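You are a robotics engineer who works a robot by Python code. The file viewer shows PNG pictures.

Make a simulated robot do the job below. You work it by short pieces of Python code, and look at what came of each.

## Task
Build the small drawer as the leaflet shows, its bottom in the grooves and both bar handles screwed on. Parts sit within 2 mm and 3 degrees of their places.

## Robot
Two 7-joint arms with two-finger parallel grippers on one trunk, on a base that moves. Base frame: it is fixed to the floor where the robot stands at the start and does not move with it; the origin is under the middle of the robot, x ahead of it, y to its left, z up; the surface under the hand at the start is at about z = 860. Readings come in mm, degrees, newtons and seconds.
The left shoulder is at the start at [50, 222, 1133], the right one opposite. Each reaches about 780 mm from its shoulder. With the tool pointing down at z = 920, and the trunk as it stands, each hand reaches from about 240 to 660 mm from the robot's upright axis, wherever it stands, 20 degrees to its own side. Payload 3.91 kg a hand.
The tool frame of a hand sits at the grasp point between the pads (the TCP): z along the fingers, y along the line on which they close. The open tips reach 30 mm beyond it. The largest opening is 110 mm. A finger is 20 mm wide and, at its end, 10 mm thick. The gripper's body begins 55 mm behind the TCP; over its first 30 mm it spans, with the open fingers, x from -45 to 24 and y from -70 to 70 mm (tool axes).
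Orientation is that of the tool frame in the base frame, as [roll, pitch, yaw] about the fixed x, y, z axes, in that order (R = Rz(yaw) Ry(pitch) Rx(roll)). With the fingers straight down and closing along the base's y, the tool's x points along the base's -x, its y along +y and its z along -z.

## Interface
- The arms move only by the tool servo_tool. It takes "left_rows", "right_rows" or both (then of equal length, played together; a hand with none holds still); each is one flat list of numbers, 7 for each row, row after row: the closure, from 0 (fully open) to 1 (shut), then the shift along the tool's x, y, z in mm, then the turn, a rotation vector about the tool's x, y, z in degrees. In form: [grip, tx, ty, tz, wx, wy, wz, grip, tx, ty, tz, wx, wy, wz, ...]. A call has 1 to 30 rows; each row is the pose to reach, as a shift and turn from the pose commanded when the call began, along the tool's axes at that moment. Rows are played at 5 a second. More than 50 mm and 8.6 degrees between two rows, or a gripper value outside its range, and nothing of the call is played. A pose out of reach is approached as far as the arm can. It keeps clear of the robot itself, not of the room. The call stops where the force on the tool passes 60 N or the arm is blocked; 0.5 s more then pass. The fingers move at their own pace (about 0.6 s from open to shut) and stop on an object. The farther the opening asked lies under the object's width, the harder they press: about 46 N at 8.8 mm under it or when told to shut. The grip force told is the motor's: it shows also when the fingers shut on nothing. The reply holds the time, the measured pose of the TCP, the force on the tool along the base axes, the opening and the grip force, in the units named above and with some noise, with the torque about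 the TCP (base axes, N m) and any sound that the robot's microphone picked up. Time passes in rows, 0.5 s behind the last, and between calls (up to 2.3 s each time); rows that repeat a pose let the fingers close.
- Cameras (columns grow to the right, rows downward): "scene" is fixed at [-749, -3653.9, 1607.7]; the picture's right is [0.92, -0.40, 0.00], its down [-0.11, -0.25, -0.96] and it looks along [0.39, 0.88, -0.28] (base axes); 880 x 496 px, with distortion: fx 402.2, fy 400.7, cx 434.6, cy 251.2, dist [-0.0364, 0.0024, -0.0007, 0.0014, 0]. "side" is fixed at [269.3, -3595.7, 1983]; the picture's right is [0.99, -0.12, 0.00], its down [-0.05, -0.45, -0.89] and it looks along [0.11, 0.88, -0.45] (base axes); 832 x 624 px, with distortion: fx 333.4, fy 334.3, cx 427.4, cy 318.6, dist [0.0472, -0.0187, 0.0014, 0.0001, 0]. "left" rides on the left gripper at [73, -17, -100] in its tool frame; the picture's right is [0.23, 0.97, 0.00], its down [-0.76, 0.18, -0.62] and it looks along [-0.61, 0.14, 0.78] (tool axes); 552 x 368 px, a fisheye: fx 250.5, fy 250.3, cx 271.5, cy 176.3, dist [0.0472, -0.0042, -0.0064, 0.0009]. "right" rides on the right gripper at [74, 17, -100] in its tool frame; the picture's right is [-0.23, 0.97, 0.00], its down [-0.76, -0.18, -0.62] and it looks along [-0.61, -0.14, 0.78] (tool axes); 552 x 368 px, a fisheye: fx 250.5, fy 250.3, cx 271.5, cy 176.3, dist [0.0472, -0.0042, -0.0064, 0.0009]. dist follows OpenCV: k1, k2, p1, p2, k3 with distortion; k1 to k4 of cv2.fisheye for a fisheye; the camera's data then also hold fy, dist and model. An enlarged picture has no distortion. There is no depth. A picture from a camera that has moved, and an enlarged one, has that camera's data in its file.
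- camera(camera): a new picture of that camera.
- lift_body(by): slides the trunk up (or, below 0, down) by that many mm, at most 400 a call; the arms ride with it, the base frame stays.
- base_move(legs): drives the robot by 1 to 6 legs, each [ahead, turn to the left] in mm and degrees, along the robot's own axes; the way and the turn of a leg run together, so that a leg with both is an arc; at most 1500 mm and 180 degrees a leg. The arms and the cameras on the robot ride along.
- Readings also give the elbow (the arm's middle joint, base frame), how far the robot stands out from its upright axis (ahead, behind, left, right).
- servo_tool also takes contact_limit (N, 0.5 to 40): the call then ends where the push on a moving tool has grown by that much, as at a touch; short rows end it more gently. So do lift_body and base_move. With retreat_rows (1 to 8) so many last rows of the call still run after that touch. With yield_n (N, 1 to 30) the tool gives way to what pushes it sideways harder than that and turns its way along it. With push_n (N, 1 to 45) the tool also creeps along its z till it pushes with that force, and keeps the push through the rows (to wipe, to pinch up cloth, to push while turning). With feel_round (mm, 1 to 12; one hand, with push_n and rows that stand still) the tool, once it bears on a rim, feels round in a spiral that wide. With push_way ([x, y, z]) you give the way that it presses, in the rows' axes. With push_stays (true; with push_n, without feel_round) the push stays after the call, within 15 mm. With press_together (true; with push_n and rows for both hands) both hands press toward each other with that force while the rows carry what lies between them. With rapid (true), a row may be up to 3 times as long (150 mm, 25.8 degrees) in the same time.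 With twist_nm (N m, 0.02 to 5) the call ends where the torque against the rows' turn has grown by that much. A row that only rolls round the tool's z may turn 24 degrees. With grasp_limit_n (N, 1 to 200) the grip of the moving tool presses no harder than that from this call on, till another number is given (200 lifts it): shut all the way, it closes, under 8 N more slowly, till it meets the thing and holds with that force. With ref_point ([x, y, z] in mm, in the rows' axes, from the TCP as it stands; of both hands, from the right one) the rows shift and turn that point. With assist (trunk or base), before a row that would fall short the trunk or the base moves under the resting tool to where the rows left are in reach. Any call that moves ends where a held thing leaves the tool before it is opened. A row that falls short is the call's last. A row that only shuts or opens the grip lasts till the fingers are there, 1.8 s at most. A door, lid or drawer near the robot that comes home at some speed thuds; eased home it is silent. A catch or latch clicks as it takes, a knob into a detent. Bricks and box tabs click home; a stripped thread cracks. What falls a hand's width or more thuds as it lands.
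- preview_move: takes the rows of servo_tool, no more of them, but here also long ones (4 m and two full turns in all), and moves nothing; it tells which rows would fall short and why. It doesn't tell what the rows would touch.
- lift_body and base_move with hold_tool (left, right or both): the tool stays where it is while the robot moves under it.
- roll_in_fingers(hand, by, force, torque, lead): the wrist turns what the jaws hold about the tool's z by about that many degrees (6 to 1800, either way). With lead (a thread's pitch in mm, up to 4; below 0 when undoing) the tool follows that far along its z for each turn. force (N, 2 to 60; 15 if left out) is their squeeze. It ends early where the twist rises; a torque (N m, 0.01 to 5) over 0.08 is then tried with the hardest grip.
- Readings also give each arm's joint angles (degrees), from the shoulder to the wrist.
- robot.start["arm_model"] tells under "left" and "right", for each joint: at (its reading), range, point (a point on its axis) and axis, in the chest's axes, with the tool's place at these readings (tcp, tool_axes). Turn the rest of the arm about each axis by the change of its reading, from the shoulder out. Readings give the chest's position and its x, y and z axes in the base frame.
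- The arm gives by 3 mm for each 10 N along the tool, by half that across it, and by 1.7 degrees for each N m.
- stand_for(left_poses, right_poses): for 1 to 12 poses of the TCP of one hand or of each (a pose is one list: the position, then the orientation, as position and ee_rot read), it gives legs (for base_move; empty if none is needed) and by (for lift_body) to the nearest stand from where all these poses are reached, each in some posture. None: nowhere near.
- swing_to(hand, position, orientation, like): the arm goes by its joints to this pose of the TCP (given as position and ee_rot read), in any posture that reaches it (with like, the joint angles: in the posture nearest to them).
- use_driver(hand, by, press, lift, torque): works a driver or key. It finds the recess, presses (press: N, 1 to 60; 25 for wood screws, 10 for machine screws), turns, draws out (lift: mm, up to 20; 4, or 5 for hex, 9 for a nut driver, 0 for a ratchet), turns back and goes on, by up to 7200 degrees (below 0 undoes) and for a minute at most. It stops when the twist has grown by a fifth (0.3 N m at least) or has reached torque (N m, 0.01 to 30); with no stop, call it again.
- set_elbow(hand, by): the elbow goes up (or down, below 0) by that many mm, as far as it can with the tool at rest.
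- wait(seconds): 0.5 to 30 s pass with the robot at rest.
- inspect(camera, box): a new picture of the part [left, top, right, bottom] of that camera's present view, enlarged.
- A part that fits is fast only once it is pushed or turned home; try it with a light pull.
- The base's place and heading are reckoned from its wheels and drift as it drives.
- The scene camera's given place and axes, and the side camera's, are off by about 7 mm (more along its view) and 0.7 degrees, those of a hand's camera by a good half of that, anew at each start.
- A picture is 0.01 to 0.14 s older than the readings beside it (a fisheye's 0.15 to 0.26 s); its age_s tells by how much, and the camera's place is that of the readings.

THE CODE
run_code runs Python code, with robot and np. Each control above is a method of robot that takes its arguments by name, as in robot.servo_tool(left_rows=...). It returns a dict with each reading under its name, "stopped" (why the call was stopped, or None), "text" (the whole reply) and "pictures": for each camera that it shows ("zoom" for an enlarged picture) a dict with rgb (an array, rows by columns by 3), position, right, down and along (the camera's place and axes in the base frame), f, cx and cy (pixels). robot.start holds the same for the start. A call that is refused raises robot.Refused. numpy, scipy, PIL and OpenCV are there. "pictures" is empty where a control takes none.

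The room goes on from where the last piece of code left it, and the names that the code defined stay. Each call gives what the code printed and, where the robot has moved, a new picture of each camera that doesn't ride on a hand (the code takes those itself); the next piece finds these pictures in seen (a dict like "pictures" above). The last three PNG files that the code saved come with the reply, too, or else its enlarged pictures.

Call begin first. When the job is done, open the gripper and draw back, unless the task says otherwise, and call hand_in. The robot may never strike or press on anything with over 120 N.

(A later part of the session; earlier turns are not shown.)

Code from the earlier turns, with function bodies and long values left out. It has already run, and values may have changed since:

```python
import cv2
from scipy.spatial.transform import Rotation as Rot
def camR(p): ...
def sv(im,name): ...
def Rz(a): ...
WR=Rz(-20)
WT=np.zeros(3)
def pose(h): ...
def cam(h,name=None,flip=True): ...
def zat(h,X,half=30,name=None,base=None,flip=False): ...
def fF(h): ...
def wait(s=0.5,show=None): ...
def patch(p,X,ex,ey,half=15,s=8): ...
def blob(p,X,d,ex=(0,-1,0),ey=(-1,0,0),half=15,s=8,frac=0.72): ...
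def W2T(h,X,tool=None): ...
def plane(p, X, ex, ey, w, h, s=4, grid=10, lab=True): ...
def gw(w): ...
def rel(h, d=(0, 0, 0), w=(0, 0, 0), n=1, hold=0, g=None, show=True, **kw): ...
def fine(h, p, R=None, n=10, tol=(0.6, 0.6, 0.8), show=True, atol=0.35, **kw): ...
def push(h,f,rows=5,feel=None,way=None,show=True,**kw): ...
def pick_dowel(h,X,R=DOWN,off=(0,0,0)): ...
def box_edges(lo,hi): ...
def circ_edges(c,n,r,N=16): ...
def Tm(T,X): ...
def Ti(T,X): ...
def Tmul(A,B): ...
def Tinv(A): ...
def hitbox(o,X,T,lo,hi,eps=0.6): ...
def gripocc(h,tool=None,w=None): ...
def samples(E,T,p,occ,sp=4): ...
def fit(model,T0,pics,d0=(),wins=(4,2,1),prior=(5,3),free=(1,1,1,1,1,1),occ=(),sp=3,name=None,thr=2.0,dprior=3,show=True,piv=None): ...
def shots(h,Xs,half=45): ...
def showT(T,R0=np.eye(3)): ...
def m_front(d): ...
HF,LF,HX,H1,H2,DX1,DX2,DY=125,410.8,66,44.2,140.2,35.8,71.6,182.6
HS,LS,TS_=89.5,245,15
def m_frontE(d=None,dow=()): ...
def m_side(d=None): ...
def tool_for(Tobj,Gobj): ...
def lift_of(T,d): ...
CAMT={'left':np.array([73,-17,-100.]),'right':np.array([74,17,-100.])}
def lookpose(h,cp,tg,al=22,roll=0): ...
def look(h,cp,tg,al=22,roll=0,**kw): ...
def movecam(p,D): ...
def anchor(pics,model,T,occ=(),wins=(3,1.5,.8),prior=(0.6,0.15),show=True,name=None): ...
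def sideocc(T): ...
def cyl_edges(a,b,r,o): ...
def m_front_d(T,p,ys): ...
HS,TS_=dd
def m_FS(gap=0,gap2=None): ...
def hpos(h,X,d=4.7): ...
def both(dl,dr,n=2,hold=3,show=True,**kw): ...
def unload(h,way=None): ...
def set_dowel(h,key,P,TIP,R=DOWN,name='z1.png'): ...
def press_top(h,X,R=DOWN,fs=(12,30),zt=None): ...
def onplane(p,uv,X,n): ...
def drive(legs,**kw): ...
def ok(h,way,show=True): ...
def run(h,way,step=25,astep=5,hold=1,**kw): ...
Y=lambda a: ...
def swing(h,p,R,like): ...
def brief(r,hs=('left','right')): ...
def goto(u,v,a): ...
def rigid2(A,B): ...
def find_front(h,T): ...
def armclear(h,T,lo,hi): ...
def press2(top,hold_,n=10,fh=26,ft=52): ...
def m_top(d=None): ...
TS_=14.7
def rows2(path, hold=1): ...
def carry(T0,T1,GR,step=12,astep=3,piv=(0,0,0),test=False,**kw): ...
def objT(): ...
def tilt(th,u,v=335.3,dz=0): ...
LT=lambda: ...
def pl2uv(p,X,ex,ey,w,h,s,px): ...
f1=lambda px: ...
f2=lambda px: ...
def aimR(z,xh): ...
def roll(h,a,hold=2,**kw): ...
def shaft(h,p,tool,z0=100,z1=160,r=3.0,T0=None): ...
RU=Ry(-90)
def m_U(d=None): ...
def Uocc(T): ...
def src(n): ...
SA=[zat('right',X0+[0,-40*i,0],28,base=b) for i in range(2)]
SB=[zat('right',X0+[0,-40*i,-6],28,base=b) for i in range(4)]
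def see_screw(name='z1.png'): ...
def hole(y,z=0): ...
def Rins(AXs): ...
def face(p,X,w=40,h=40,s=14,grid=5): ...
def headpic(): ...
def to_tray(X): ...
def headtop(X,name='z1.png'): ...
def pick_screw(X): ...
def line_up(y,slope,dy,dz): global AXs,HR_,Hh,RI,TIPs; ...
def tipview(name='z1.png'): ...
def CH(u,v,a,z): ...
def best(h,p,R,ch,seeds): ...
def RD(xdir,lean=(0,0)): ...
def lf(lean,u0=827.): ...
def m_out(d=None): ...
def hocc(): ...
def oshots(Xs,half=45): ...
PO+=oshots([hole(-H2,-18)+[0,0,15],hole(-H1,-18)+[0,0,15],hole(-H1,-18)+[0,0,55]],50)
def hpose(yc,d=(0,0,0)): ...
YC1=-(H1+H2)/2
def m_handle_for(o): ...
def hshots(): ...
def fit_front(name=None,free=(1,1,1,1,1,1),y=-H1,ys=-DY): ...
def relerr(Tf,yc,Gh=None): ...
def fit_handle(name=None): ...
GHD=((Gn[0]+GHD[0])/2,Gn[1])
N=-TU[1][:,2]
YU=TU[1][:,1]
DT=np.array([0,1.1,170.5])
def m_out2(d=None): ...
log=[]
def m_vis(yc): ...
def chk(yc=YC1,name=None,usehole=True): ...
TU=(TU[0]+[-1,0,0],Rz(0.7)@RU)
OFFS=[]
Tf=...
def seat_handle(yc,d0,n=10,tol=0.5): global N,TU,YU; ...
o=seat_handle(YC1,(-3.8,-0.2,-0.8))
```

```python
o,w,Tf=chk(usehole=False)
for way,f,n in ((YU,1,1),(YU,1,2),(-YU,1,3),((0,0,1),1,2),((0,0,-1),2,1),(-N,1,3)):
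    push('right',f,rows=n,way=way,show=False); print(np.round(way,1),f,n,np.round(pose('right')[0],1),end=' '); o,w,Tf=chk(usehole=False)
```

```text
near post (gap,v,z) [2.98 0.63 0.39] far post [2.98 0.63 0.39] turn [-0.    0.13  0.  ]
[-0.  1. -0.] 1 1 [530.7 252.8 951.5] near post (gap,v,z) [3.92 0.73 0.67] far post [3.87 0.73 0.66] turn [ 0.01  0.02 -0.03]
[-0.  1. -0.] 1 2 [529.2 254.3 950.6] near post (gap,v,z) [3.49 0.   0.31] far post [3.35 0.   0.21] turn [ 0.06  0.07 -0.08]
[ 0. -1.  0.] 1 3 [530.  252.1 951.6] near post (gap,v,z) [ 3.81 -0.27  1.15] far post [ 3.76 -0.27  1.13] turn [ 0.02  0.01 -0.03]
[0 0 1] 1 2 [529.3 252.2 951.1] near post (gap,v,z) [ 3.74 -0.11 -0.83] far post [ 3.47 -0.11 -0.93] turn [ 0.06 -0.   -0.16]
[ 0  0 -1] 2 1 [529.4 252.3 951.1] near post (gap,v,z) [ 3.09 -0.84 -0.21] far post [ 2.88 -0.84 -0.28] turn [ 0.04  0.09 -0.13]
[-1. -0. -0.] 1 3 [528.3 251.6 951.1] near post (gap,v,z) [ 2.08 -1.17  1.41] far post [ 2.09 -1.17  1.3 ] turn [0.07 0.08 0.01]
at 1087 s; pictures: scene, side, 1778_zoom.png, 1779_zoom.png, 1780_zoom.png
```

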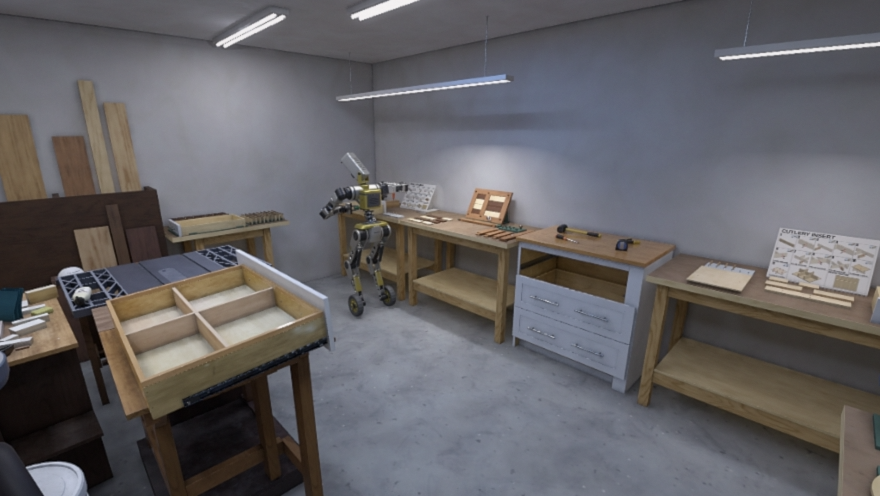

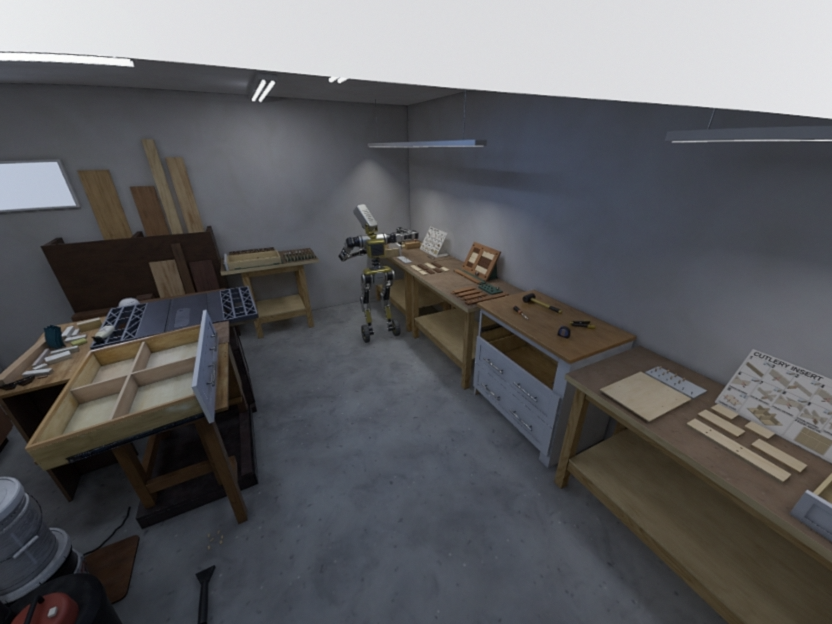

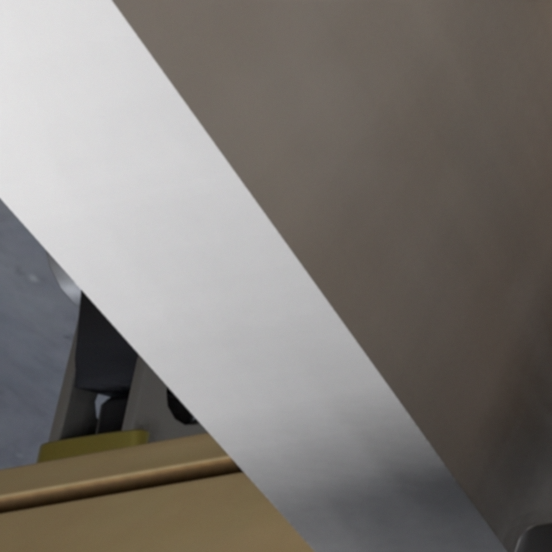

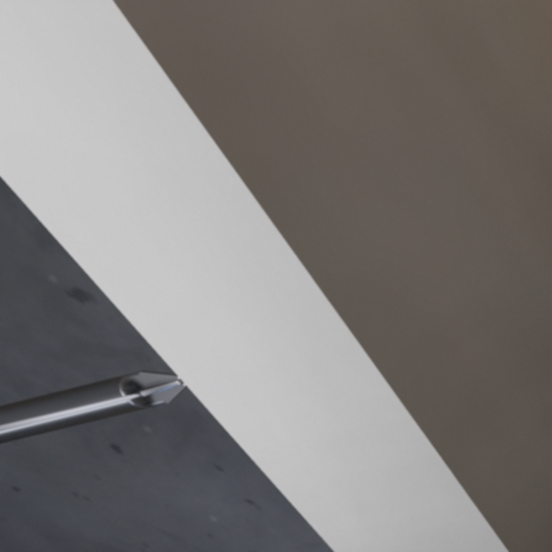

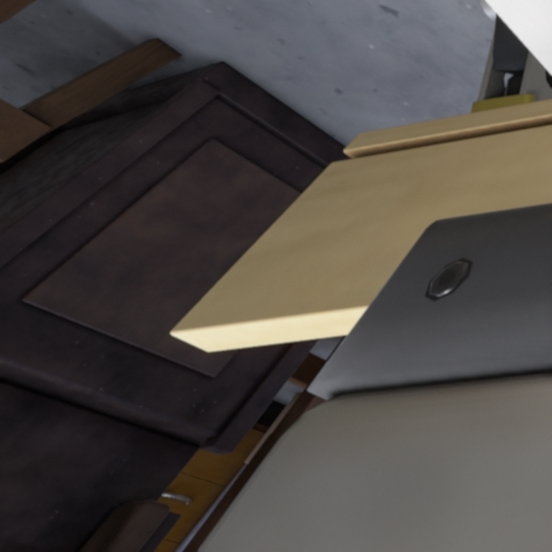

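```python
def seat_handle(yc,n=30,tol=0.45):
    global TU,N,YU
    errs=[]
    for i in range(n):
        push('right',1,rows=2,way=-N,show=False); o,w,Tf=chk(yc,usehole=False); e=(o[0]+o[1])/2
        TU=Tf; N=-TU[1][:,2]; YU=TU[1][:,1]
        if abs(e[1])<tol and abs(e[2])<tol and e[0]<1.0: break
        errs.append(e)
        if len(errs)>=4:
            m=np.mean(errs,0)
            if np.hypot(m[1],m[2])>1.3/np.sqrt(len(errs)):
                rel('right',N*1.6-0.85*(m[1]*YU+[0,0,m[2]]),hold=1,show=False); errs=[]; print('shift',np.round(m,2))
    showT(TU,RU); return o
o=seat_handle(YC1)
sv(np.ascontiguousarray(chk.P[0]['rgb'][::-1,::-1]),'z1.png')
```

```text
near post (gap,v,z) [ 1.04 -0.07  1.72] far post [ 0.93 -0.07  1.6 ] turn [ 0.07 -0.07 -0.06]
near post (gap,v,z) [-0.4   0.15  1.15] far post [-0.5   0.15  1.02] turn [ 0.08 -0.1  -0.06]
near post (gap,v,z) [-0.13 -0.63  1.47] far post [-0.23 -0.63  1.33] turn [ 0.08  0.13 -0.06]
near post (gap,v,z) [-1.02 -1.31  1.55] far post [-0.8  -1.31  1.09] turn [ 0.27 -0.03  0.13]
shift [-0.14 -0.47  1.37]
near post (gap,v,z) [ 1.37 -0.31 -0.67] far post [ 1.17 -0.31 -0.93] turn [ 0.16  0.07 -0.12]
near post (gap,v,z) [-0.35  0.55 -1.11] far post [-0.52  0.55 -1.43] turn [ 0.19  0.04 -0.1 ]
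near post (gap,v,z) [-0.5  -0.25 -1.35] far post [-0.62 -0.25 -1.43] turn [ 0.05  0.11 -0.07]
near post (gap,v,z) [0.15 0.64 0.01] far post [ 0.08  0.64 -0.36] turn [ 0.22  0.15 -0.04]
shift [ 0.1   0.16 -0.91]
near post (gap,v,z) [ 0.95 -0.16 -0.87] far post [ 0.77 -0.16 -1.07] turn [ 0.12 -0.05 -0.11]
near post (gap,v,z) [ 2.04 -0.7   0.7 ] far post [ 1.93 -0.7   0.41] turn [ 0.18 -0.06 -0.07]
near post (gap,v,z) [ 2.09 -0.49  0.22] far post [ 2.07 -0.49  0.05] turn [ 0.1   0.01 -0.01]
near post (gap,v,z) [ 2.52 -1.87 -0.24] far post [ 2.68 -1.87 -0.42] turn [ 0.1  -0.09  0.1 ]
shift [ 1.88 -0.81 -0.15]
near post (gap,v,z) [ 1.75 -0.53  0.02] far post [ 1.59 -0.53 -0.2 ] turn [ 0.13 -0.03 -0.1 ]
near post (gap,v,z) [ 1.04 -0.92 -0.65] far post [ 1.   -0.92 -0.73] turn [ 0.04 -0.05 -0.02]
near post (gap,v,z) [ 1.39 -1.   -0.39] far post [ 1.04 -1.   -0.74] turn [ 0.21 -0.15 -0.21]
near post (gap,v,z) [-1.97 -0.33 -0.03] far post [-1.59 -0.33 -0.31] turn [ 0.17 -0.16  0.23]
T [477.19 346.1  857.72] [-0.1   0.04  0.4 ]
at 1099 s; pictures: scene, side, z1.png
```

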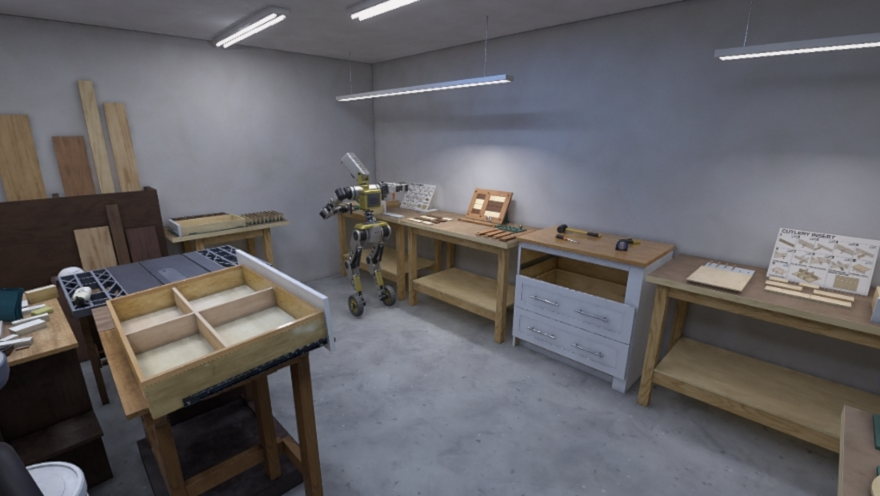

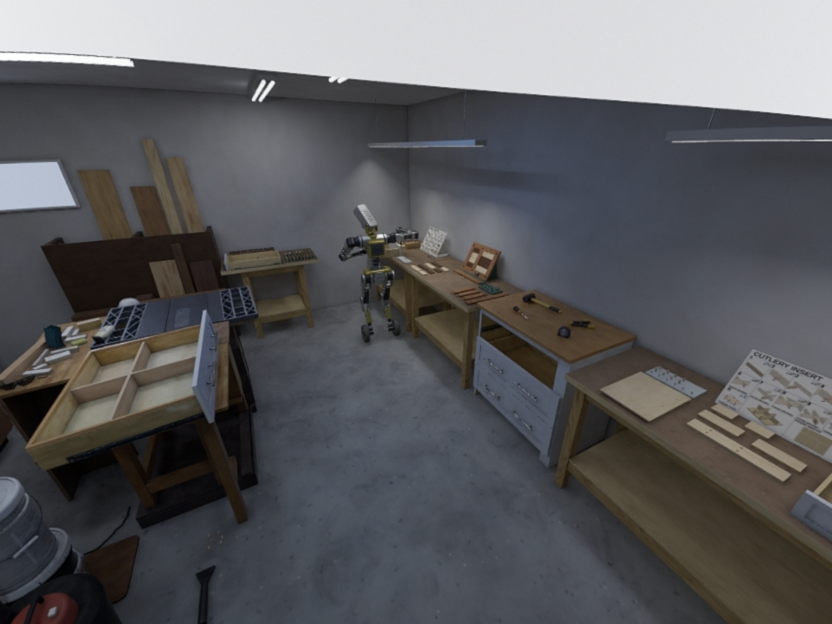

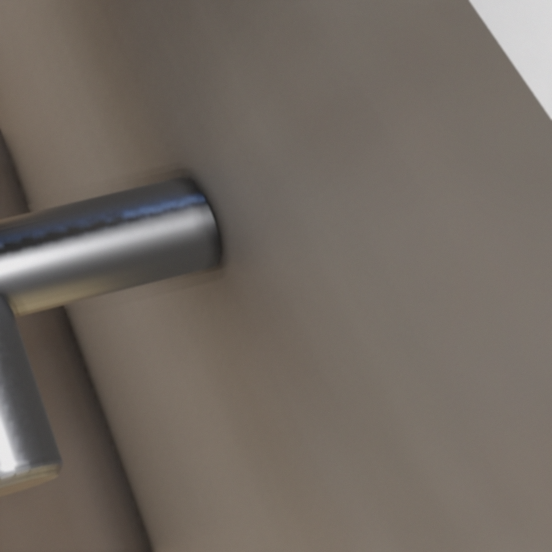

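```python
G0=GHD
P_=hshots(); T=Tmul(pose('right'),GHD)
sv(np.hstack([plane(P_[0],Tm(T,(0,48,-15)),T[1][:,1],-T[1][:,2],40,56,10,2),plane(P_[2],Tm(T,(0,-48,-15)),T[1][:,1],-T[1][:,2],40,56,10,2)]),'z1.png')
Hh=hole(-H1); RDi=RD((0,-1,0))
fine('left',Hh-N*22-RDi@DT,RDi,tol=(1.5,1,1),n=4)
z=zat('left',Hh-N*15,18); zl=z
sv(np.hstack([z['rgb'],cv2.resize(plane(z,Hh-N*12.7,-YU,(0,0,-1),30,30,18,2),(552,552))]),'z2.png'); wait(0.5,('right',))
```

```text
tries 2 t=1101 stop=None | l p=[284.5 300.  924.1] z=[ 1.     0.003 -0.002] x=[ 0. -1.  0.] F=[ 0.5 -0.4 -1.5] T=[-0.01  0.04  0.03] w=26.8 g=46
t=1102 stop=None | r p=[525.5 252.5 950.8] z=[-0.     0.003 -1.   ] x=[-0.01  1.    0.  ] F=[-0.3 -0.5 -1.6] T=[-0.   -0.04  0.07] w=10.8 g=46
at 1102 s; pictures: scene, side, z1.png, z2.png
```

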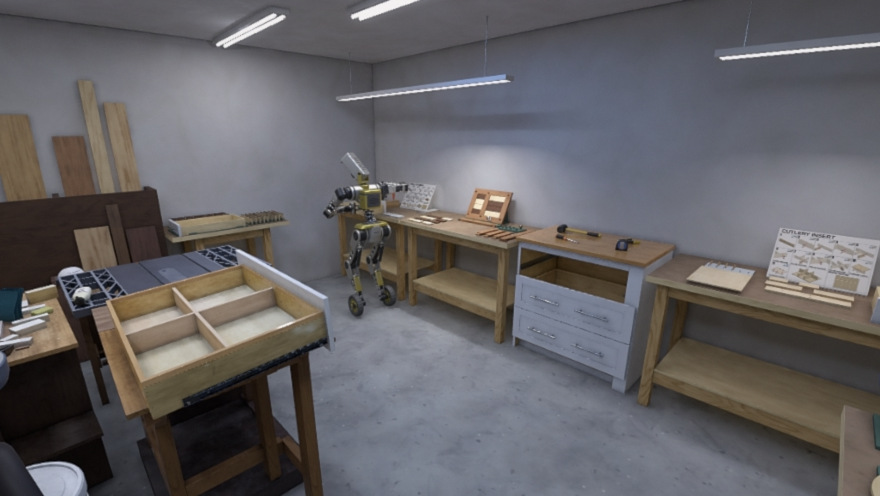

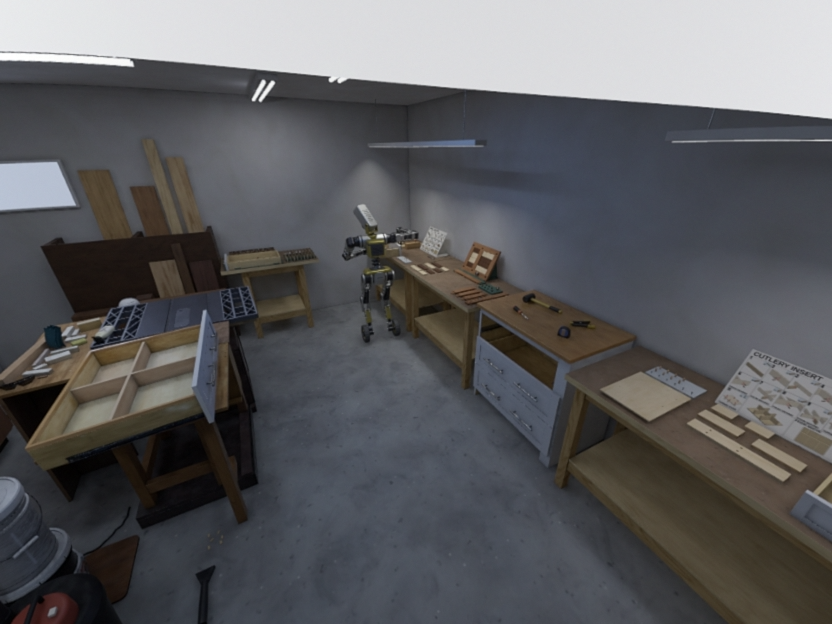

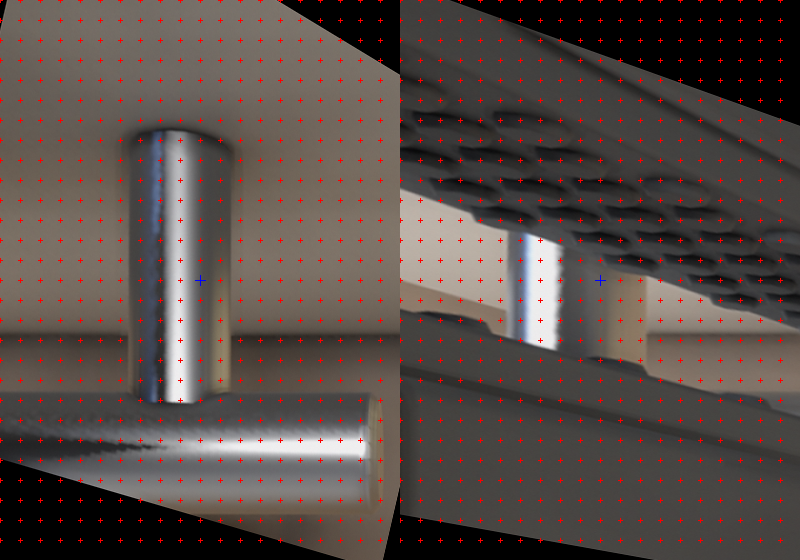

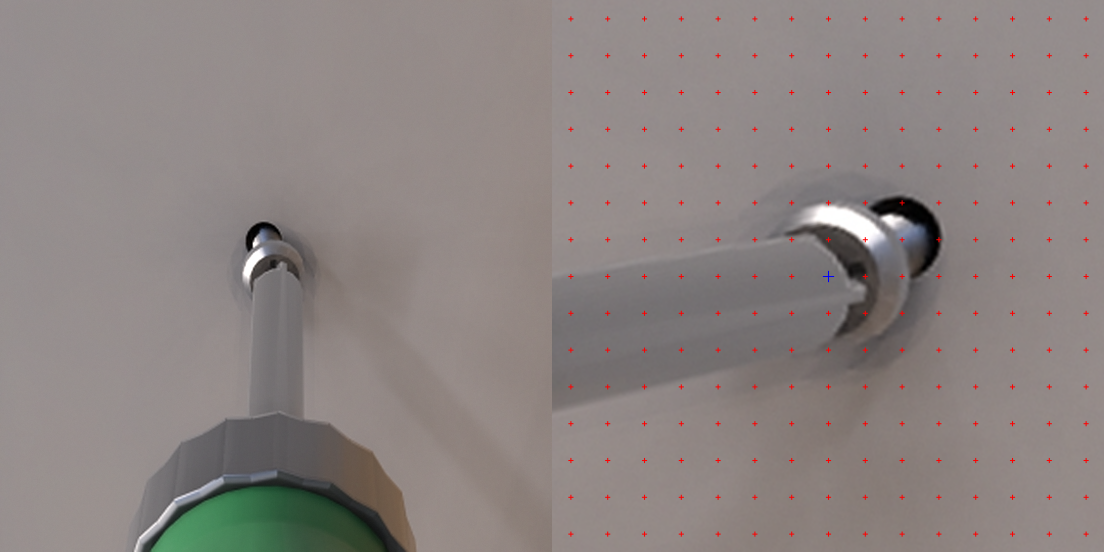

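```python
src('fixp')
for nm,z in (('now',P_[0]),('first',PO[0]),('second',PO[3]),('SA',SA[0]),('SB',SB[0])):
    if 'tool' in z: print(nm,np.round(W2T('right',z['position'],z['tool']),2))
b=cam('right'); print(np.round(W2T('right',b['position']),2),np.round(pose('right')[1].T@b['along'],4), b.keys())
b=cam('left'); print(np.round(W2T('left',b['position']),2),np.round(pose('left')[1].T@b['along'],4))
```

```text
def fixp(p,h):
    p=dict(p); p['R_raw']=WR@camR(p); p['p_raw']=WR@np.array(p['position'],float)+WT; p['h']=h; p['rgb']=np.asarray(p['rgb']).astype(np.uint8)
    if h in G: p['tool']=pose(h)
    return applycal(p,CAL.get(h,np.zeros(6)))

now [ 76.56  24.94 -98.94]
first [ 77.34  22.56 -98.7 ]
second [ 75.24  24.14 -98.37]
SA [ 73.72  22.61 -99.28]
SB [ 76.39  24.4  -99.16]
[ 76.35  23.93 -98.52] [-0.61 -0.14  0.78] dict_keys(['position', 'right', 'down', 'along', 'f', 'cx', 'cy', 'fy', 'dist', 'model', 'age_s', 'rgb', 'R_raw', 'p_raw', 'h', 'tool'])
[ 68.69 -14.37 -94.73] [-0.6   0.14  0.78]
at 1103 s; pictures: none, as the robot has not moved
```

```python
def rawcam(h):
    p=robot.camera(camera=h)['pictures'][h]; return WR@np.array(p['position'],float)+WT, WR@camR(p)
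def holeL():
    z=zat('left',Hh-N*5,18); im=patch(z,Hh,-YU,(0,0,-1),8,16).astype(np.float32).mean(2); m=im<45; yy,xx=np.nonzero(m)
    return np.round(np.array([(xx.max()+.5)/16-8,(yy.min()+.5)/16-8]),2)
np.set_printoptions(precision=2,suppress=True)
for d in ((0,0,0),(-5,0,0),(0,0.5,0),(0,0.5,0),(0,0.5,0),(0,0,0.5),(0,0,0.5),(0,-1.5,-1),(5,0,0)):
    r=rel('left',d,hold=3,show=False); p,R=pose('left'); c,C=rawcam('left')
    print(d,'read',p,'cam',c-R@CAMT['left'],'rot',np.array2string(np.degrees(Rot.from_matrix(R.T@C).as_rotvec()),precision=2),'hole',holeL(),list(r['pictures'].keys()))
```

```text
(0, 0, 0) read [284.56 299.97 924.2 ] cam [285.72 301.07 925.03] rot [-32.58 -25.74  73.87] hole [ 3.09 -3.72] []
(-5, 0, 0) read [278.83 300.03 925.7 ] cam [280.53 298.8  924.53] rot [-32.44 -25.79  73.83] hole [ 5.97 -3.16] []
(0, 0.5, 0) read [280.1  300.31 924.7 ] cam [280.2  300.52 925.13] rot [-32.52 -25.75  73.82] hole [ 5.16 -4.16] []
(0, 0.5, 0) read [280.23 300.37 924.4 ] cam [280.23 300.61 924.93] rot [-32.52 -25.75  73.82] hole [ 5.28 -4.22] []
(0, 0.5, 0) read [280.23 300.37 924.4 ] cam [280.32 300.58 924.93] rot [-32.52 -25.75  73.82] hole [ 5.28 -4.22] []
(0, 0, 0.5) read [280.23 300.37 924.4 ] cam [280.23 300.61 924.93] rot [-32.52 -25.75  73.82] hole [ 5.22 -4.22] []
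(0, 0, 0.5) read [280.23 300.37 924.4 ] cam [280.23 300.61 924.93] rot [-32.52 -25.75  73.82] hole [ 5.22 -4.22] []
(0, -1.5, -1) read [279.1  299.61 922.5 ] cam [279.39 301.24 924.53] rot [-32.56 -25.8   73.64] hole [ 2.28 -4.47] []
(5, 0, 0) read [285.48 300.16 924.3 ] cam [284.66 299.32 924.53] rot [-32.41 -25.82  73.89] hole [ 4.47 -4.59] []
at 1111 s; pictures: scene, side, 1922_zoom.png, 1926_zoom.png, 1930_zoom.png
```

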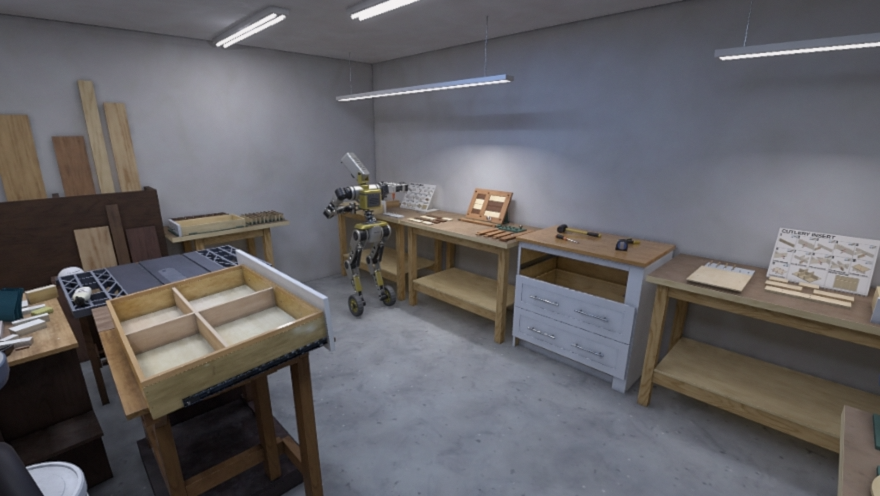

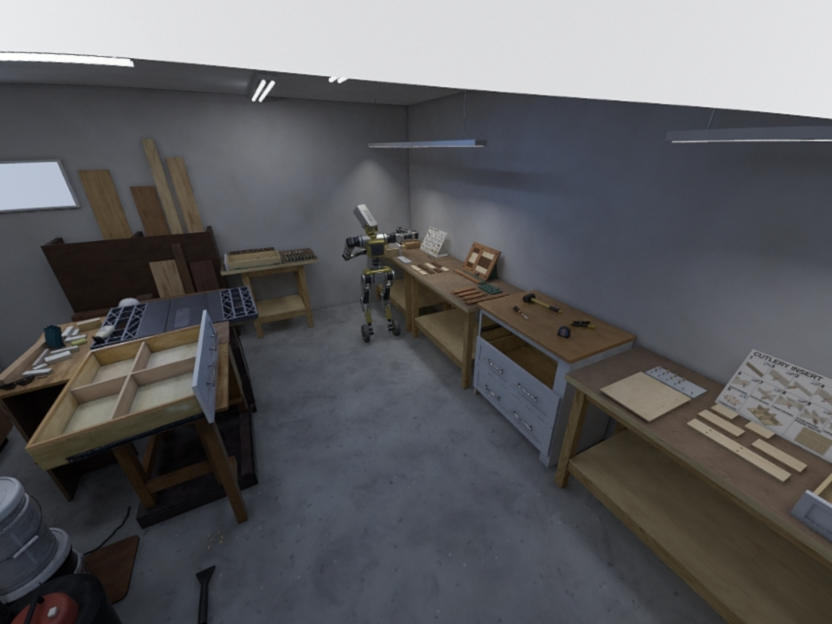

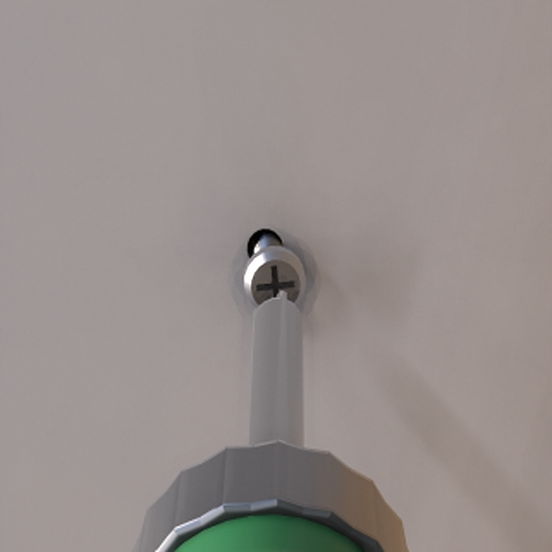

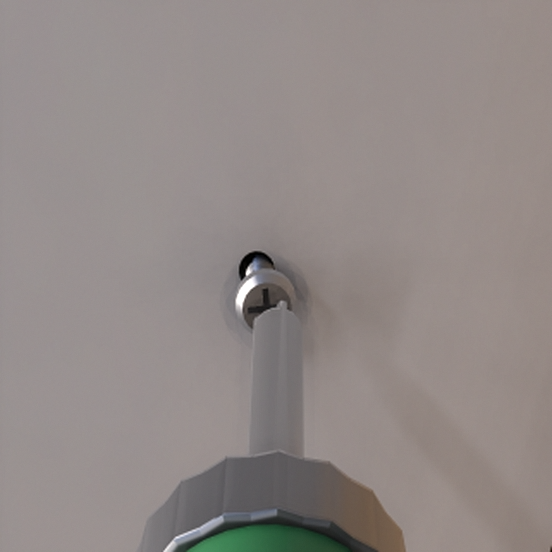

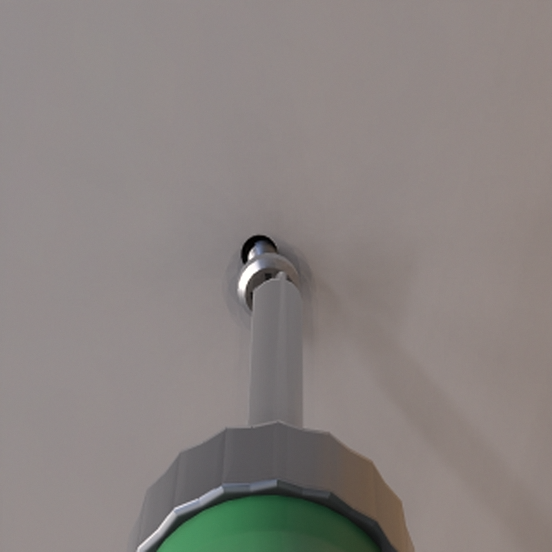

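```python
TCc={}
for h,ct in (('right',(75.9,23.7,-98.9)),('left',(69.2,-14.6,-95.2))):
    b=cam(h); TCc[h]=(np.array(ct),pose(h)[1].T@camR(b))
def ctool(z): return Tmul((z['position'],camR(z)),Tinv(TCc[z['h']]))
def hshots(T):
    b=cam('right'); return [zat('right',Tm(T,X),hf,base=b) for X,hf in (((0,48,-14),42),((0,5,-30),42),((0,-48,-18),30))]
def fit_handle(T,name=None):
    P_=hshots(T); o=Ti(T,P_[0]['position']); tl=ctool(P_[0])
    for z in P_: z['occ']=[(tl,(-12,3.5,-60),(12,26,33)),(tl,(-12,-26,-60),(12,-5.5,33)),gripocc('right',tl)[2]]
    T2=fit(m_handle_for(o),T,P_,wins=(0.6,0.35),prior=(1.0,0.7),sp=1.0,name=name,thr=0.7); return Tmul(Tinv(tl),T2)
def hpic(T):
    P_=hshots(T); return np.hstack([plane(P_[0],Tm(T,(0,48,-15)),T[1][:,1],-T[1][:,2],40,56,10,2),plane(P_[2],Tm(T,(0,-48,-15)),T[1][:,1],-T[1][:,2],40,56,10,2)])
# handle in the camera frame, from the fit made when the front was 9 mm away
b=cam('right'); print(W2T('right',b['position']))
T=Tmul(ctool(b),(np.array([0.2,-29.5,27.5]),GHD[1])); sv(hpic(T),'z1.png')
```

```text
[ 76.28  24.12 -98.52]
at 1111 s; pictures: z1.png
```

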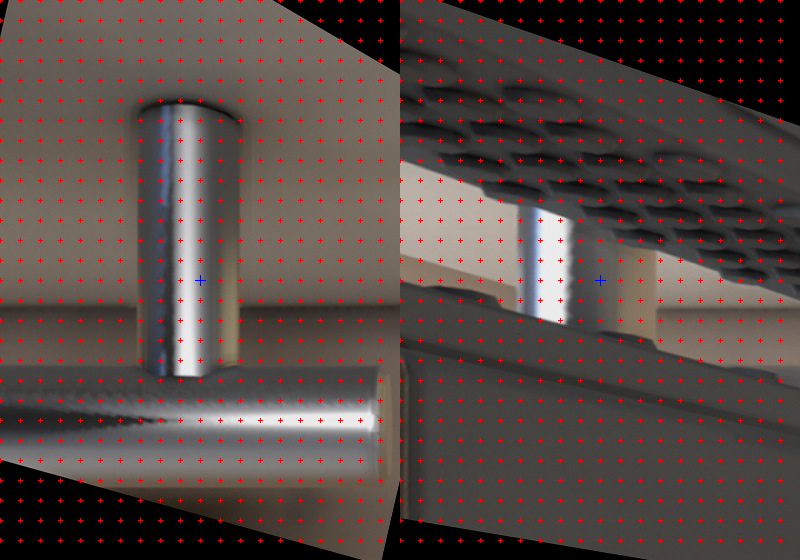

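```python
GHD=(np.array([-0.95,-29.8,27.4]),GHD[1])
Gn=fit_handle(Tmul(ctool(b),GHD),'z1.png'); print(Gn[0],np.degrees(Rot.from_matrix(Gn[1]@GHD[1].T).as_rotvec()))
GHD=Gn
def relerr(Tf,yc,tl):
    Th=Tmul(tl,GHD); o=[]
    for s in(48,-48):
        e=Ti(Tf,Tm(Th,(0,s,0)))-np.array([HX,yc+s,-18]); o.append(np.array([-e[2],e[1],e[0]]))
    w=np.degrees(Rot.from_matrix(Th[1]@Tf[1].T).as_rotvec())
    print('near (gap,v,z)',o[0],'far',o[1],'turn',w); return o,w
def chk(yc=YC1,name=None,usehole=False):
    y=yc+48
    P_=shots('right',[hole(y,-18),hole(y,-18)+[0,0,59]-YU*15,hole(y,-18)+[0,0,59]+YU*15,Tm(TU,(HS-40,-DY,215))],48)
    for z in P_: z['occ']=[]
    Tf=fit(m_vis(yc),TU,P_[1:],wins=(4,2,1),prior=(4,0.3),name=name,piv=P_[0]['position'],show=bool(name))
    if usehole:
        X=Tm(Tf,(HX,y,-18)); Y,dd,im=blob(P_[0],X,4.7,Tf[1][:,1],-Tf[1][:,0],half=7,s=12,frac=0.5)
        if Y is not None: OFFS.append(Y-X); print('hole off',Y-X,round(dd,2),end=' ')
    Tf=(Tf[0]+(np.mean(OFFS,0) if OFFS else 0),Tf[1]); o,w=relerr(Tf,yc,ctool(P_[0])); chk.P=P_
    return o,w,Tf
o,w,Tf=chk()
```

```text
fit n=185 med=0.04 in0.4=98% dx [-0.08  0.06 -0.14] dw [-0.09  0.18 -0.06] dims []
[ -0.89 -29.88  27.54] [ 0.18 -0.09  0.06]
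near (gap,v,z) [ 0.62 -2.11 -0.51] far [ 0.58 -2.11 -0.47] turn [-0.02  0.27 -0.02]
at 1111 s; pictures: z1.png
```

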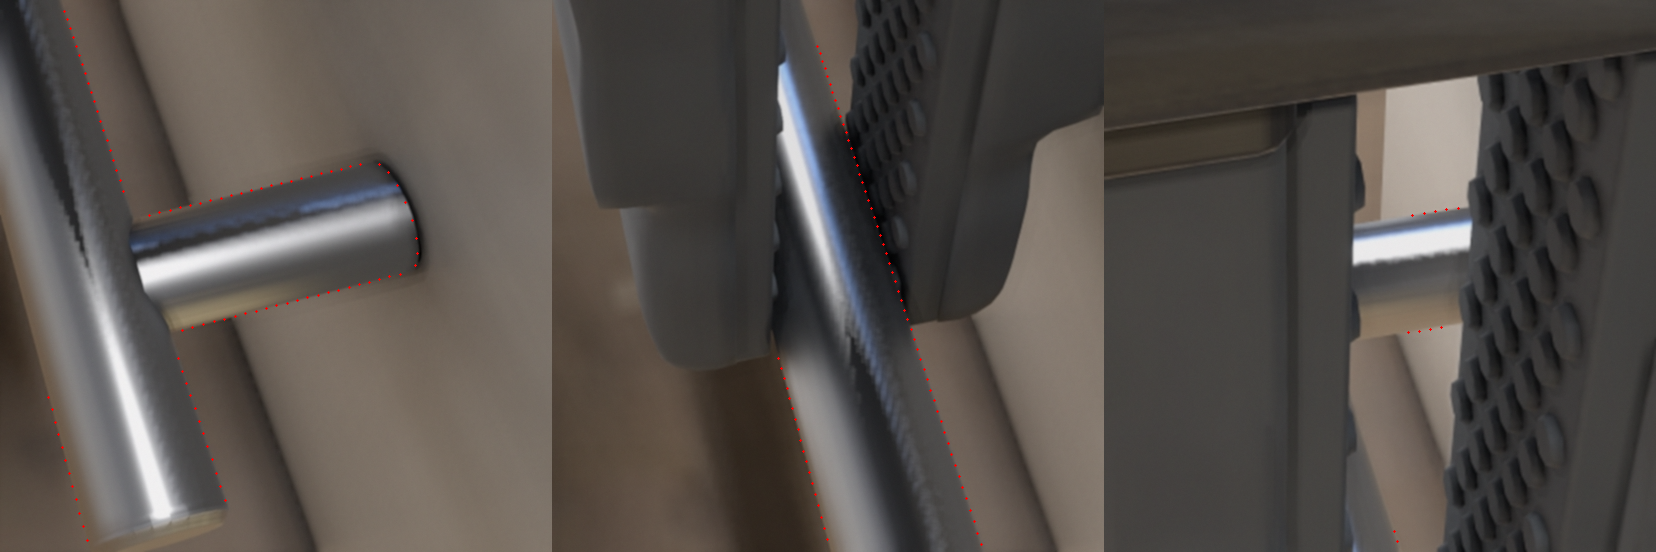

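```python
W=lambda d:d[0]*N+d[1]*YU+np.array([0,0,d[2]])
for d in ((3,2.1,0.5),(0,0.5,0),(0,0.5,0),(0,-1,0),(0,0,1),(0,0,-1),(-2.5,0,0)):
    rel('right',W(d),hold=3,show=False); print(d,end=' '); o,w,Tf=chk(usehole=True)
sv(np.ascontiguousarray(chk.P[0]['rgb'][::-1,::-1]),'z1.png')
```

```text
(3, 2.1, 0.5) near (gap,v,z) [3.06 0.5  0.23] far [3.04 0.5  0.3 ] turn [-0.04  0.28 -0.02]
(0, 0.5, 0) near (gap,v,z) [3.19 0.64 0.85] far [3.17 0.64 0.92] turn [-0.04  0.28 -0.01]
(0, 0.5, 0) hole off [-0.01  1.44  0.09] 6.18 near (gap,v,z) [3.07 0.56 0.73] far [3.07 0.56 0.79] turn [-0.04  0.28 -0.  ]
(0, -1, 0) near (gap,v,z) [3.12 0.54 0.71] far [3.11 0.54 0.78] turn [-0.04  0.28 -0.01]
(0, 0, 1) hole off [-0.01  1.43  0.44] 5.65 near (gap,v,z) [3.28 0.52 1.18] far [3.23 0.52 1.24] turn [-0.04  0.28 -0.03]
(0, 0, -1) hole off [-0.01  1.37  0.46] 5.83 near (gap,v,z) [3.19 0.35 1.06] far [3.12 0.35 1.12] turn [-0.04  0.27 -0.04]
(-2.5, 0, 0) near (gap,v,z) [ 0.54  0.16 -0.49] far [ 0.56  0.16 -0.44] turn [-0.03  0.25  0.01]
at 1117 s; pictures: scene, side, z1.png
```

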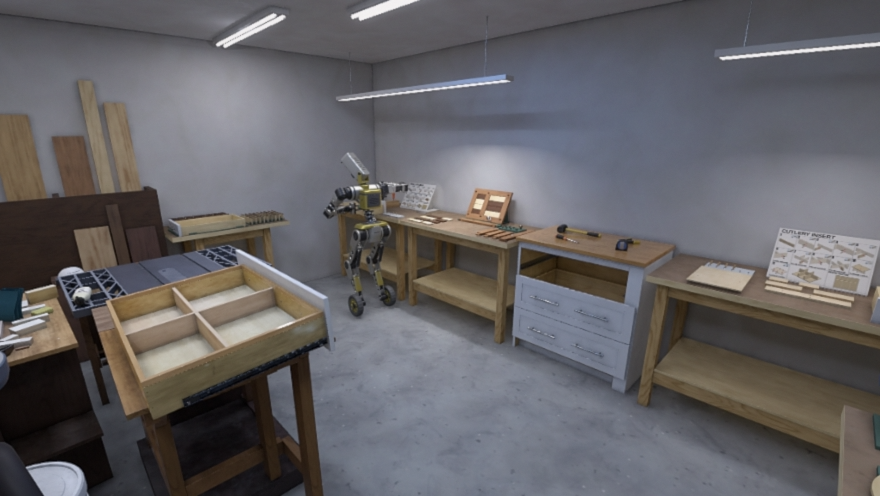

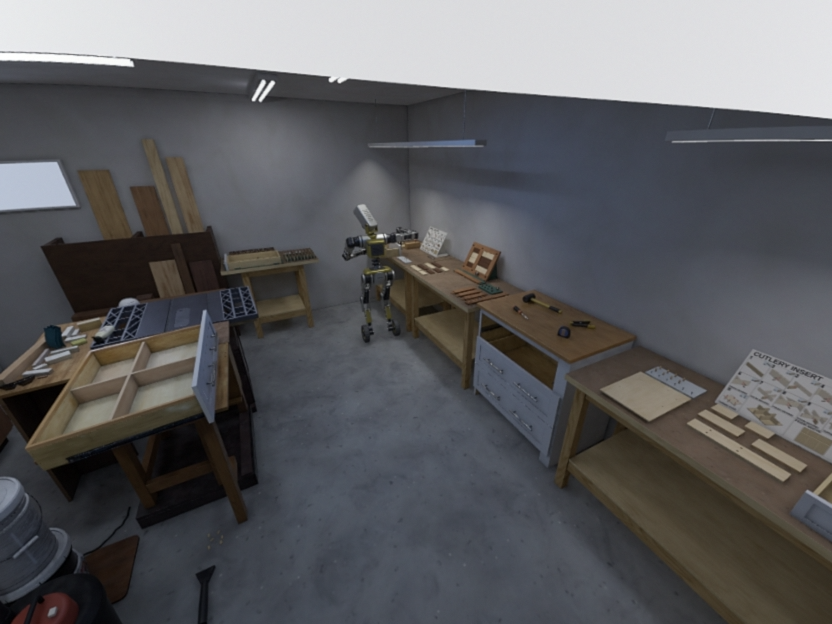

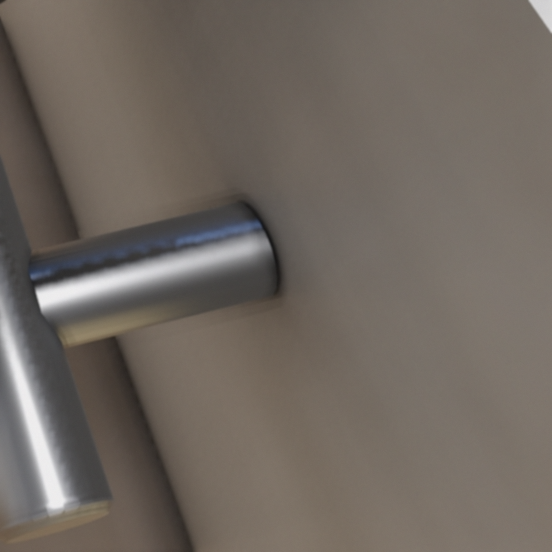

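```python
OFFS=OFFS[:5]; o,w,Tf=chk(); TU=Tf; N=-TU[1][:,2]; YU=TU[1][:,1]; Hh=hole(-H1)
def drvview(Hh,name='z1.png',d=12.7):
    z=zat('right',Hh-N*95,40); a=plane(z,Hh-N*95,-YU,-N,30,46,12,2)
    zl=zat('left',Hh-N*15,14); b=plane(zl,Hh-N*d,-YU,(0,0,-1),23,23,24,2); sv(np.hstack([a,b,zl['rgb']]),name); return zl
zl=drvview(Hh)
print(Ti(ctool(zl),onplane(zl,(283,272),Tm(ctool(zl),DT),ctool(zl)[1][:,2])))
```

```text
near (gap,v,z) [ 0.54  0.28 -0.2 ] far [ 0.56  0.28 -0.16] turn [-0.03  0.25  0.01]
[  0.18  -0.03 170.5 ]
at 1117 s; pictures: z1.png
```

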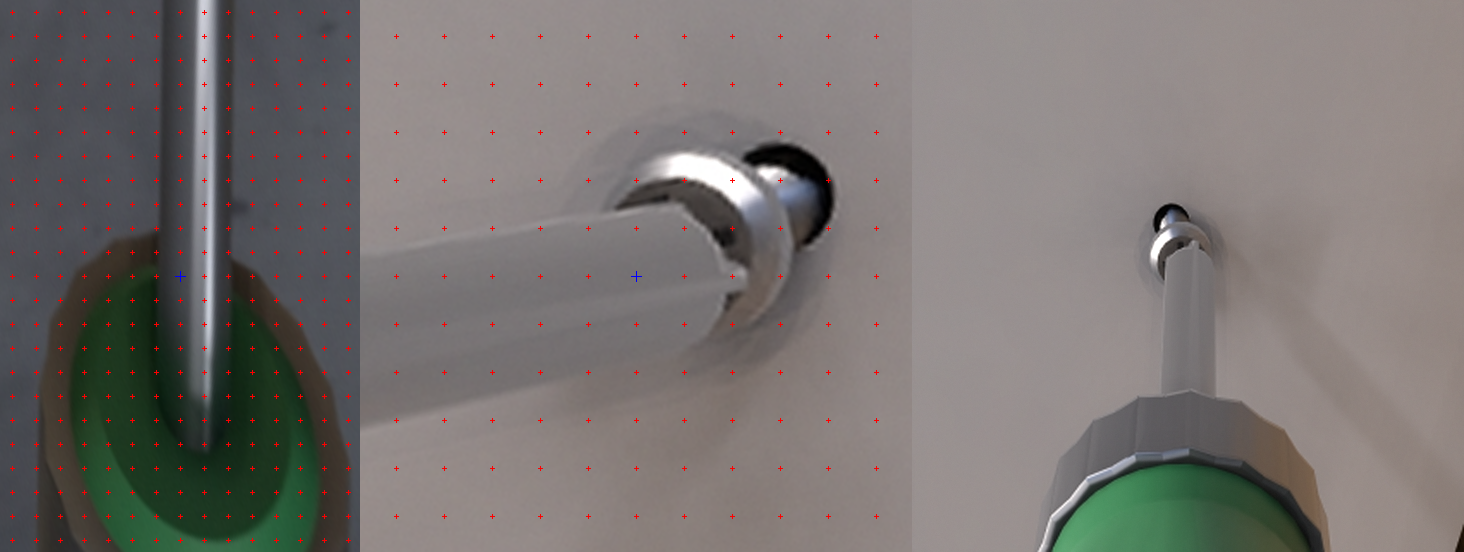

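```python
rel('left',W((-2,3.4,1.3)),hold=3); zl=drvview(Hh)
```

```text
t=1118 stop=None | l p=[282.7 304.7 925.2] z=[ 1.     0.003 -0.002] x=[ 0. -1.  0.] F=[-0.1  0.5 -0.6] T=[0.04 0.02 0.03] w=26.8 g=46
at 1118 s; pictures: scene, side, z1.png
```

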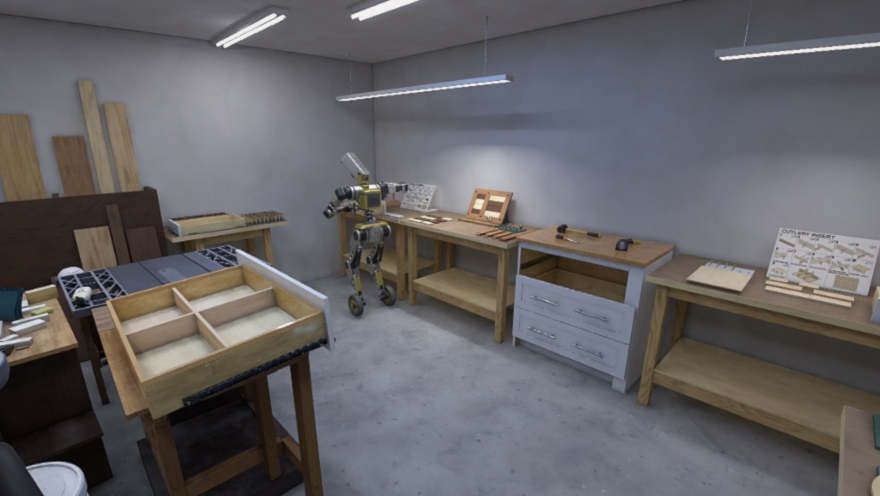

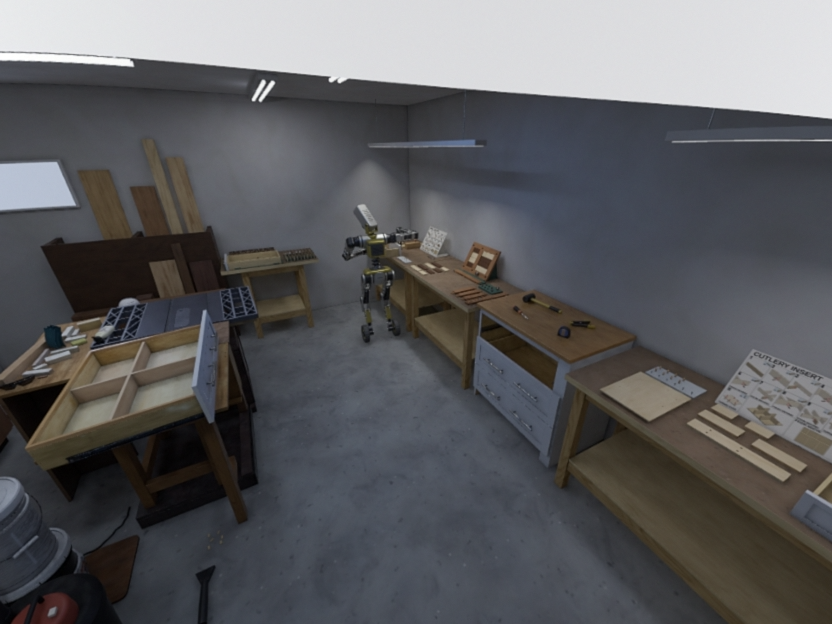

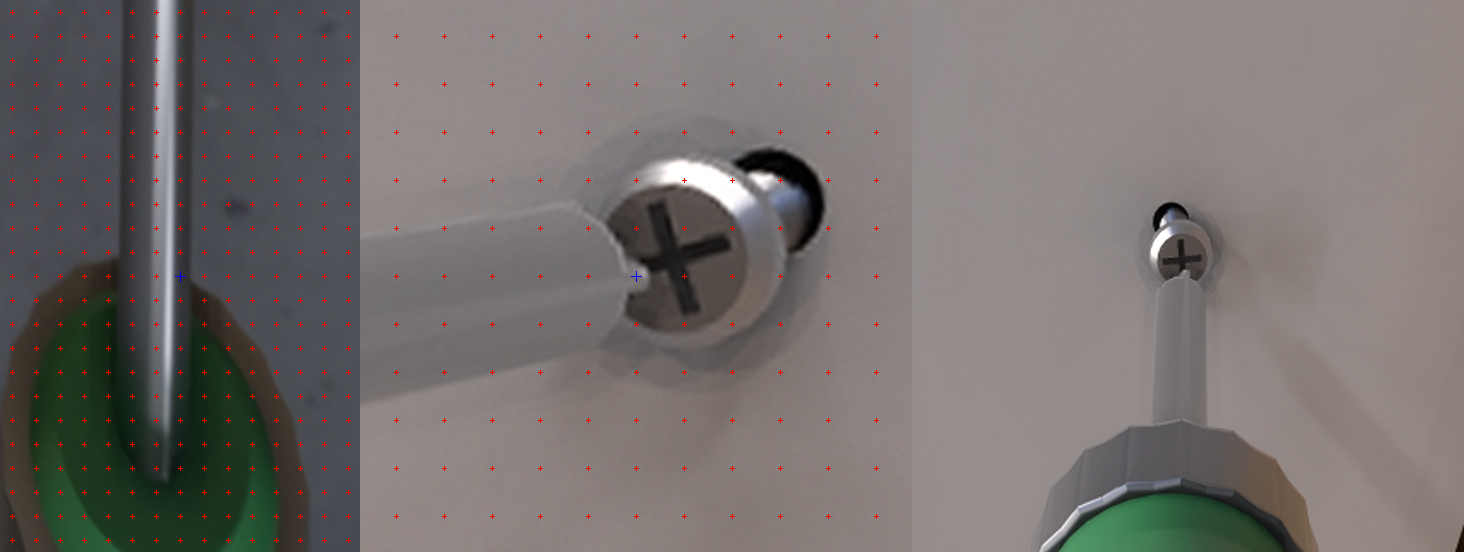

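```python
rel('left',W((2,0,0.8)),hold=2,show=False)
ims=[]
for f,n in ((3,10),(3,10),(6,10)):
    push('left',f,rows=n); zl=zat('left',Hh-N*15,14); ims.append(zl['rgb'][130:420,130:420]); print(ctool(zl)[0],fF('right'))
o,w,Tf=chk()
sv(cv2.resize(np.hstack(ims),None,fx=1.6,fy=1.6),'z1.png')
```

```text
t=1121 stop=None | l p=[295.9 303.1 925.4] z=[1.    0.003 0.   ] x=[ 0. -1. -0.] F=[-1.7 -0.2  0.1] T=[ 0.01 -0.04  0.04] w=26.8 g=46
[296.5  302.68 924.07] [ 0.47 -0.17 -1.5 ]
t=1124 stop=None | l p=[299.8 303.8 924.8] z=[ 1.     0.    -0.002] x=[ 0. -1. -0.] F=[-3.6 -0.9 -0.2] T=[ 0.01  0.02 -0.14] w=26.8 g=46
[300.35 303.7  924.31] [ 1.97  0.14 -1.3 ]
t=1126 stop=None | l p=[300.2 305.  925.6] z=[ 1.    -0.002 -0.002] x=[-0. -1. -0.] F=[-6.4 -1.2  0. ] T=[ 0.02  0.   -0.17] w=26.8 g=46
[300.96 304.58 923.76] [ 5.16  0.14 -1.4 ]
near (gap,v,z) [ 2.78  0.32 -0.05] far [ 1.77  0.32 -0.01] turn [-0.02 -0.03 -0.6 ]
at 1126 s; pictures: scene, side, z1.png
```

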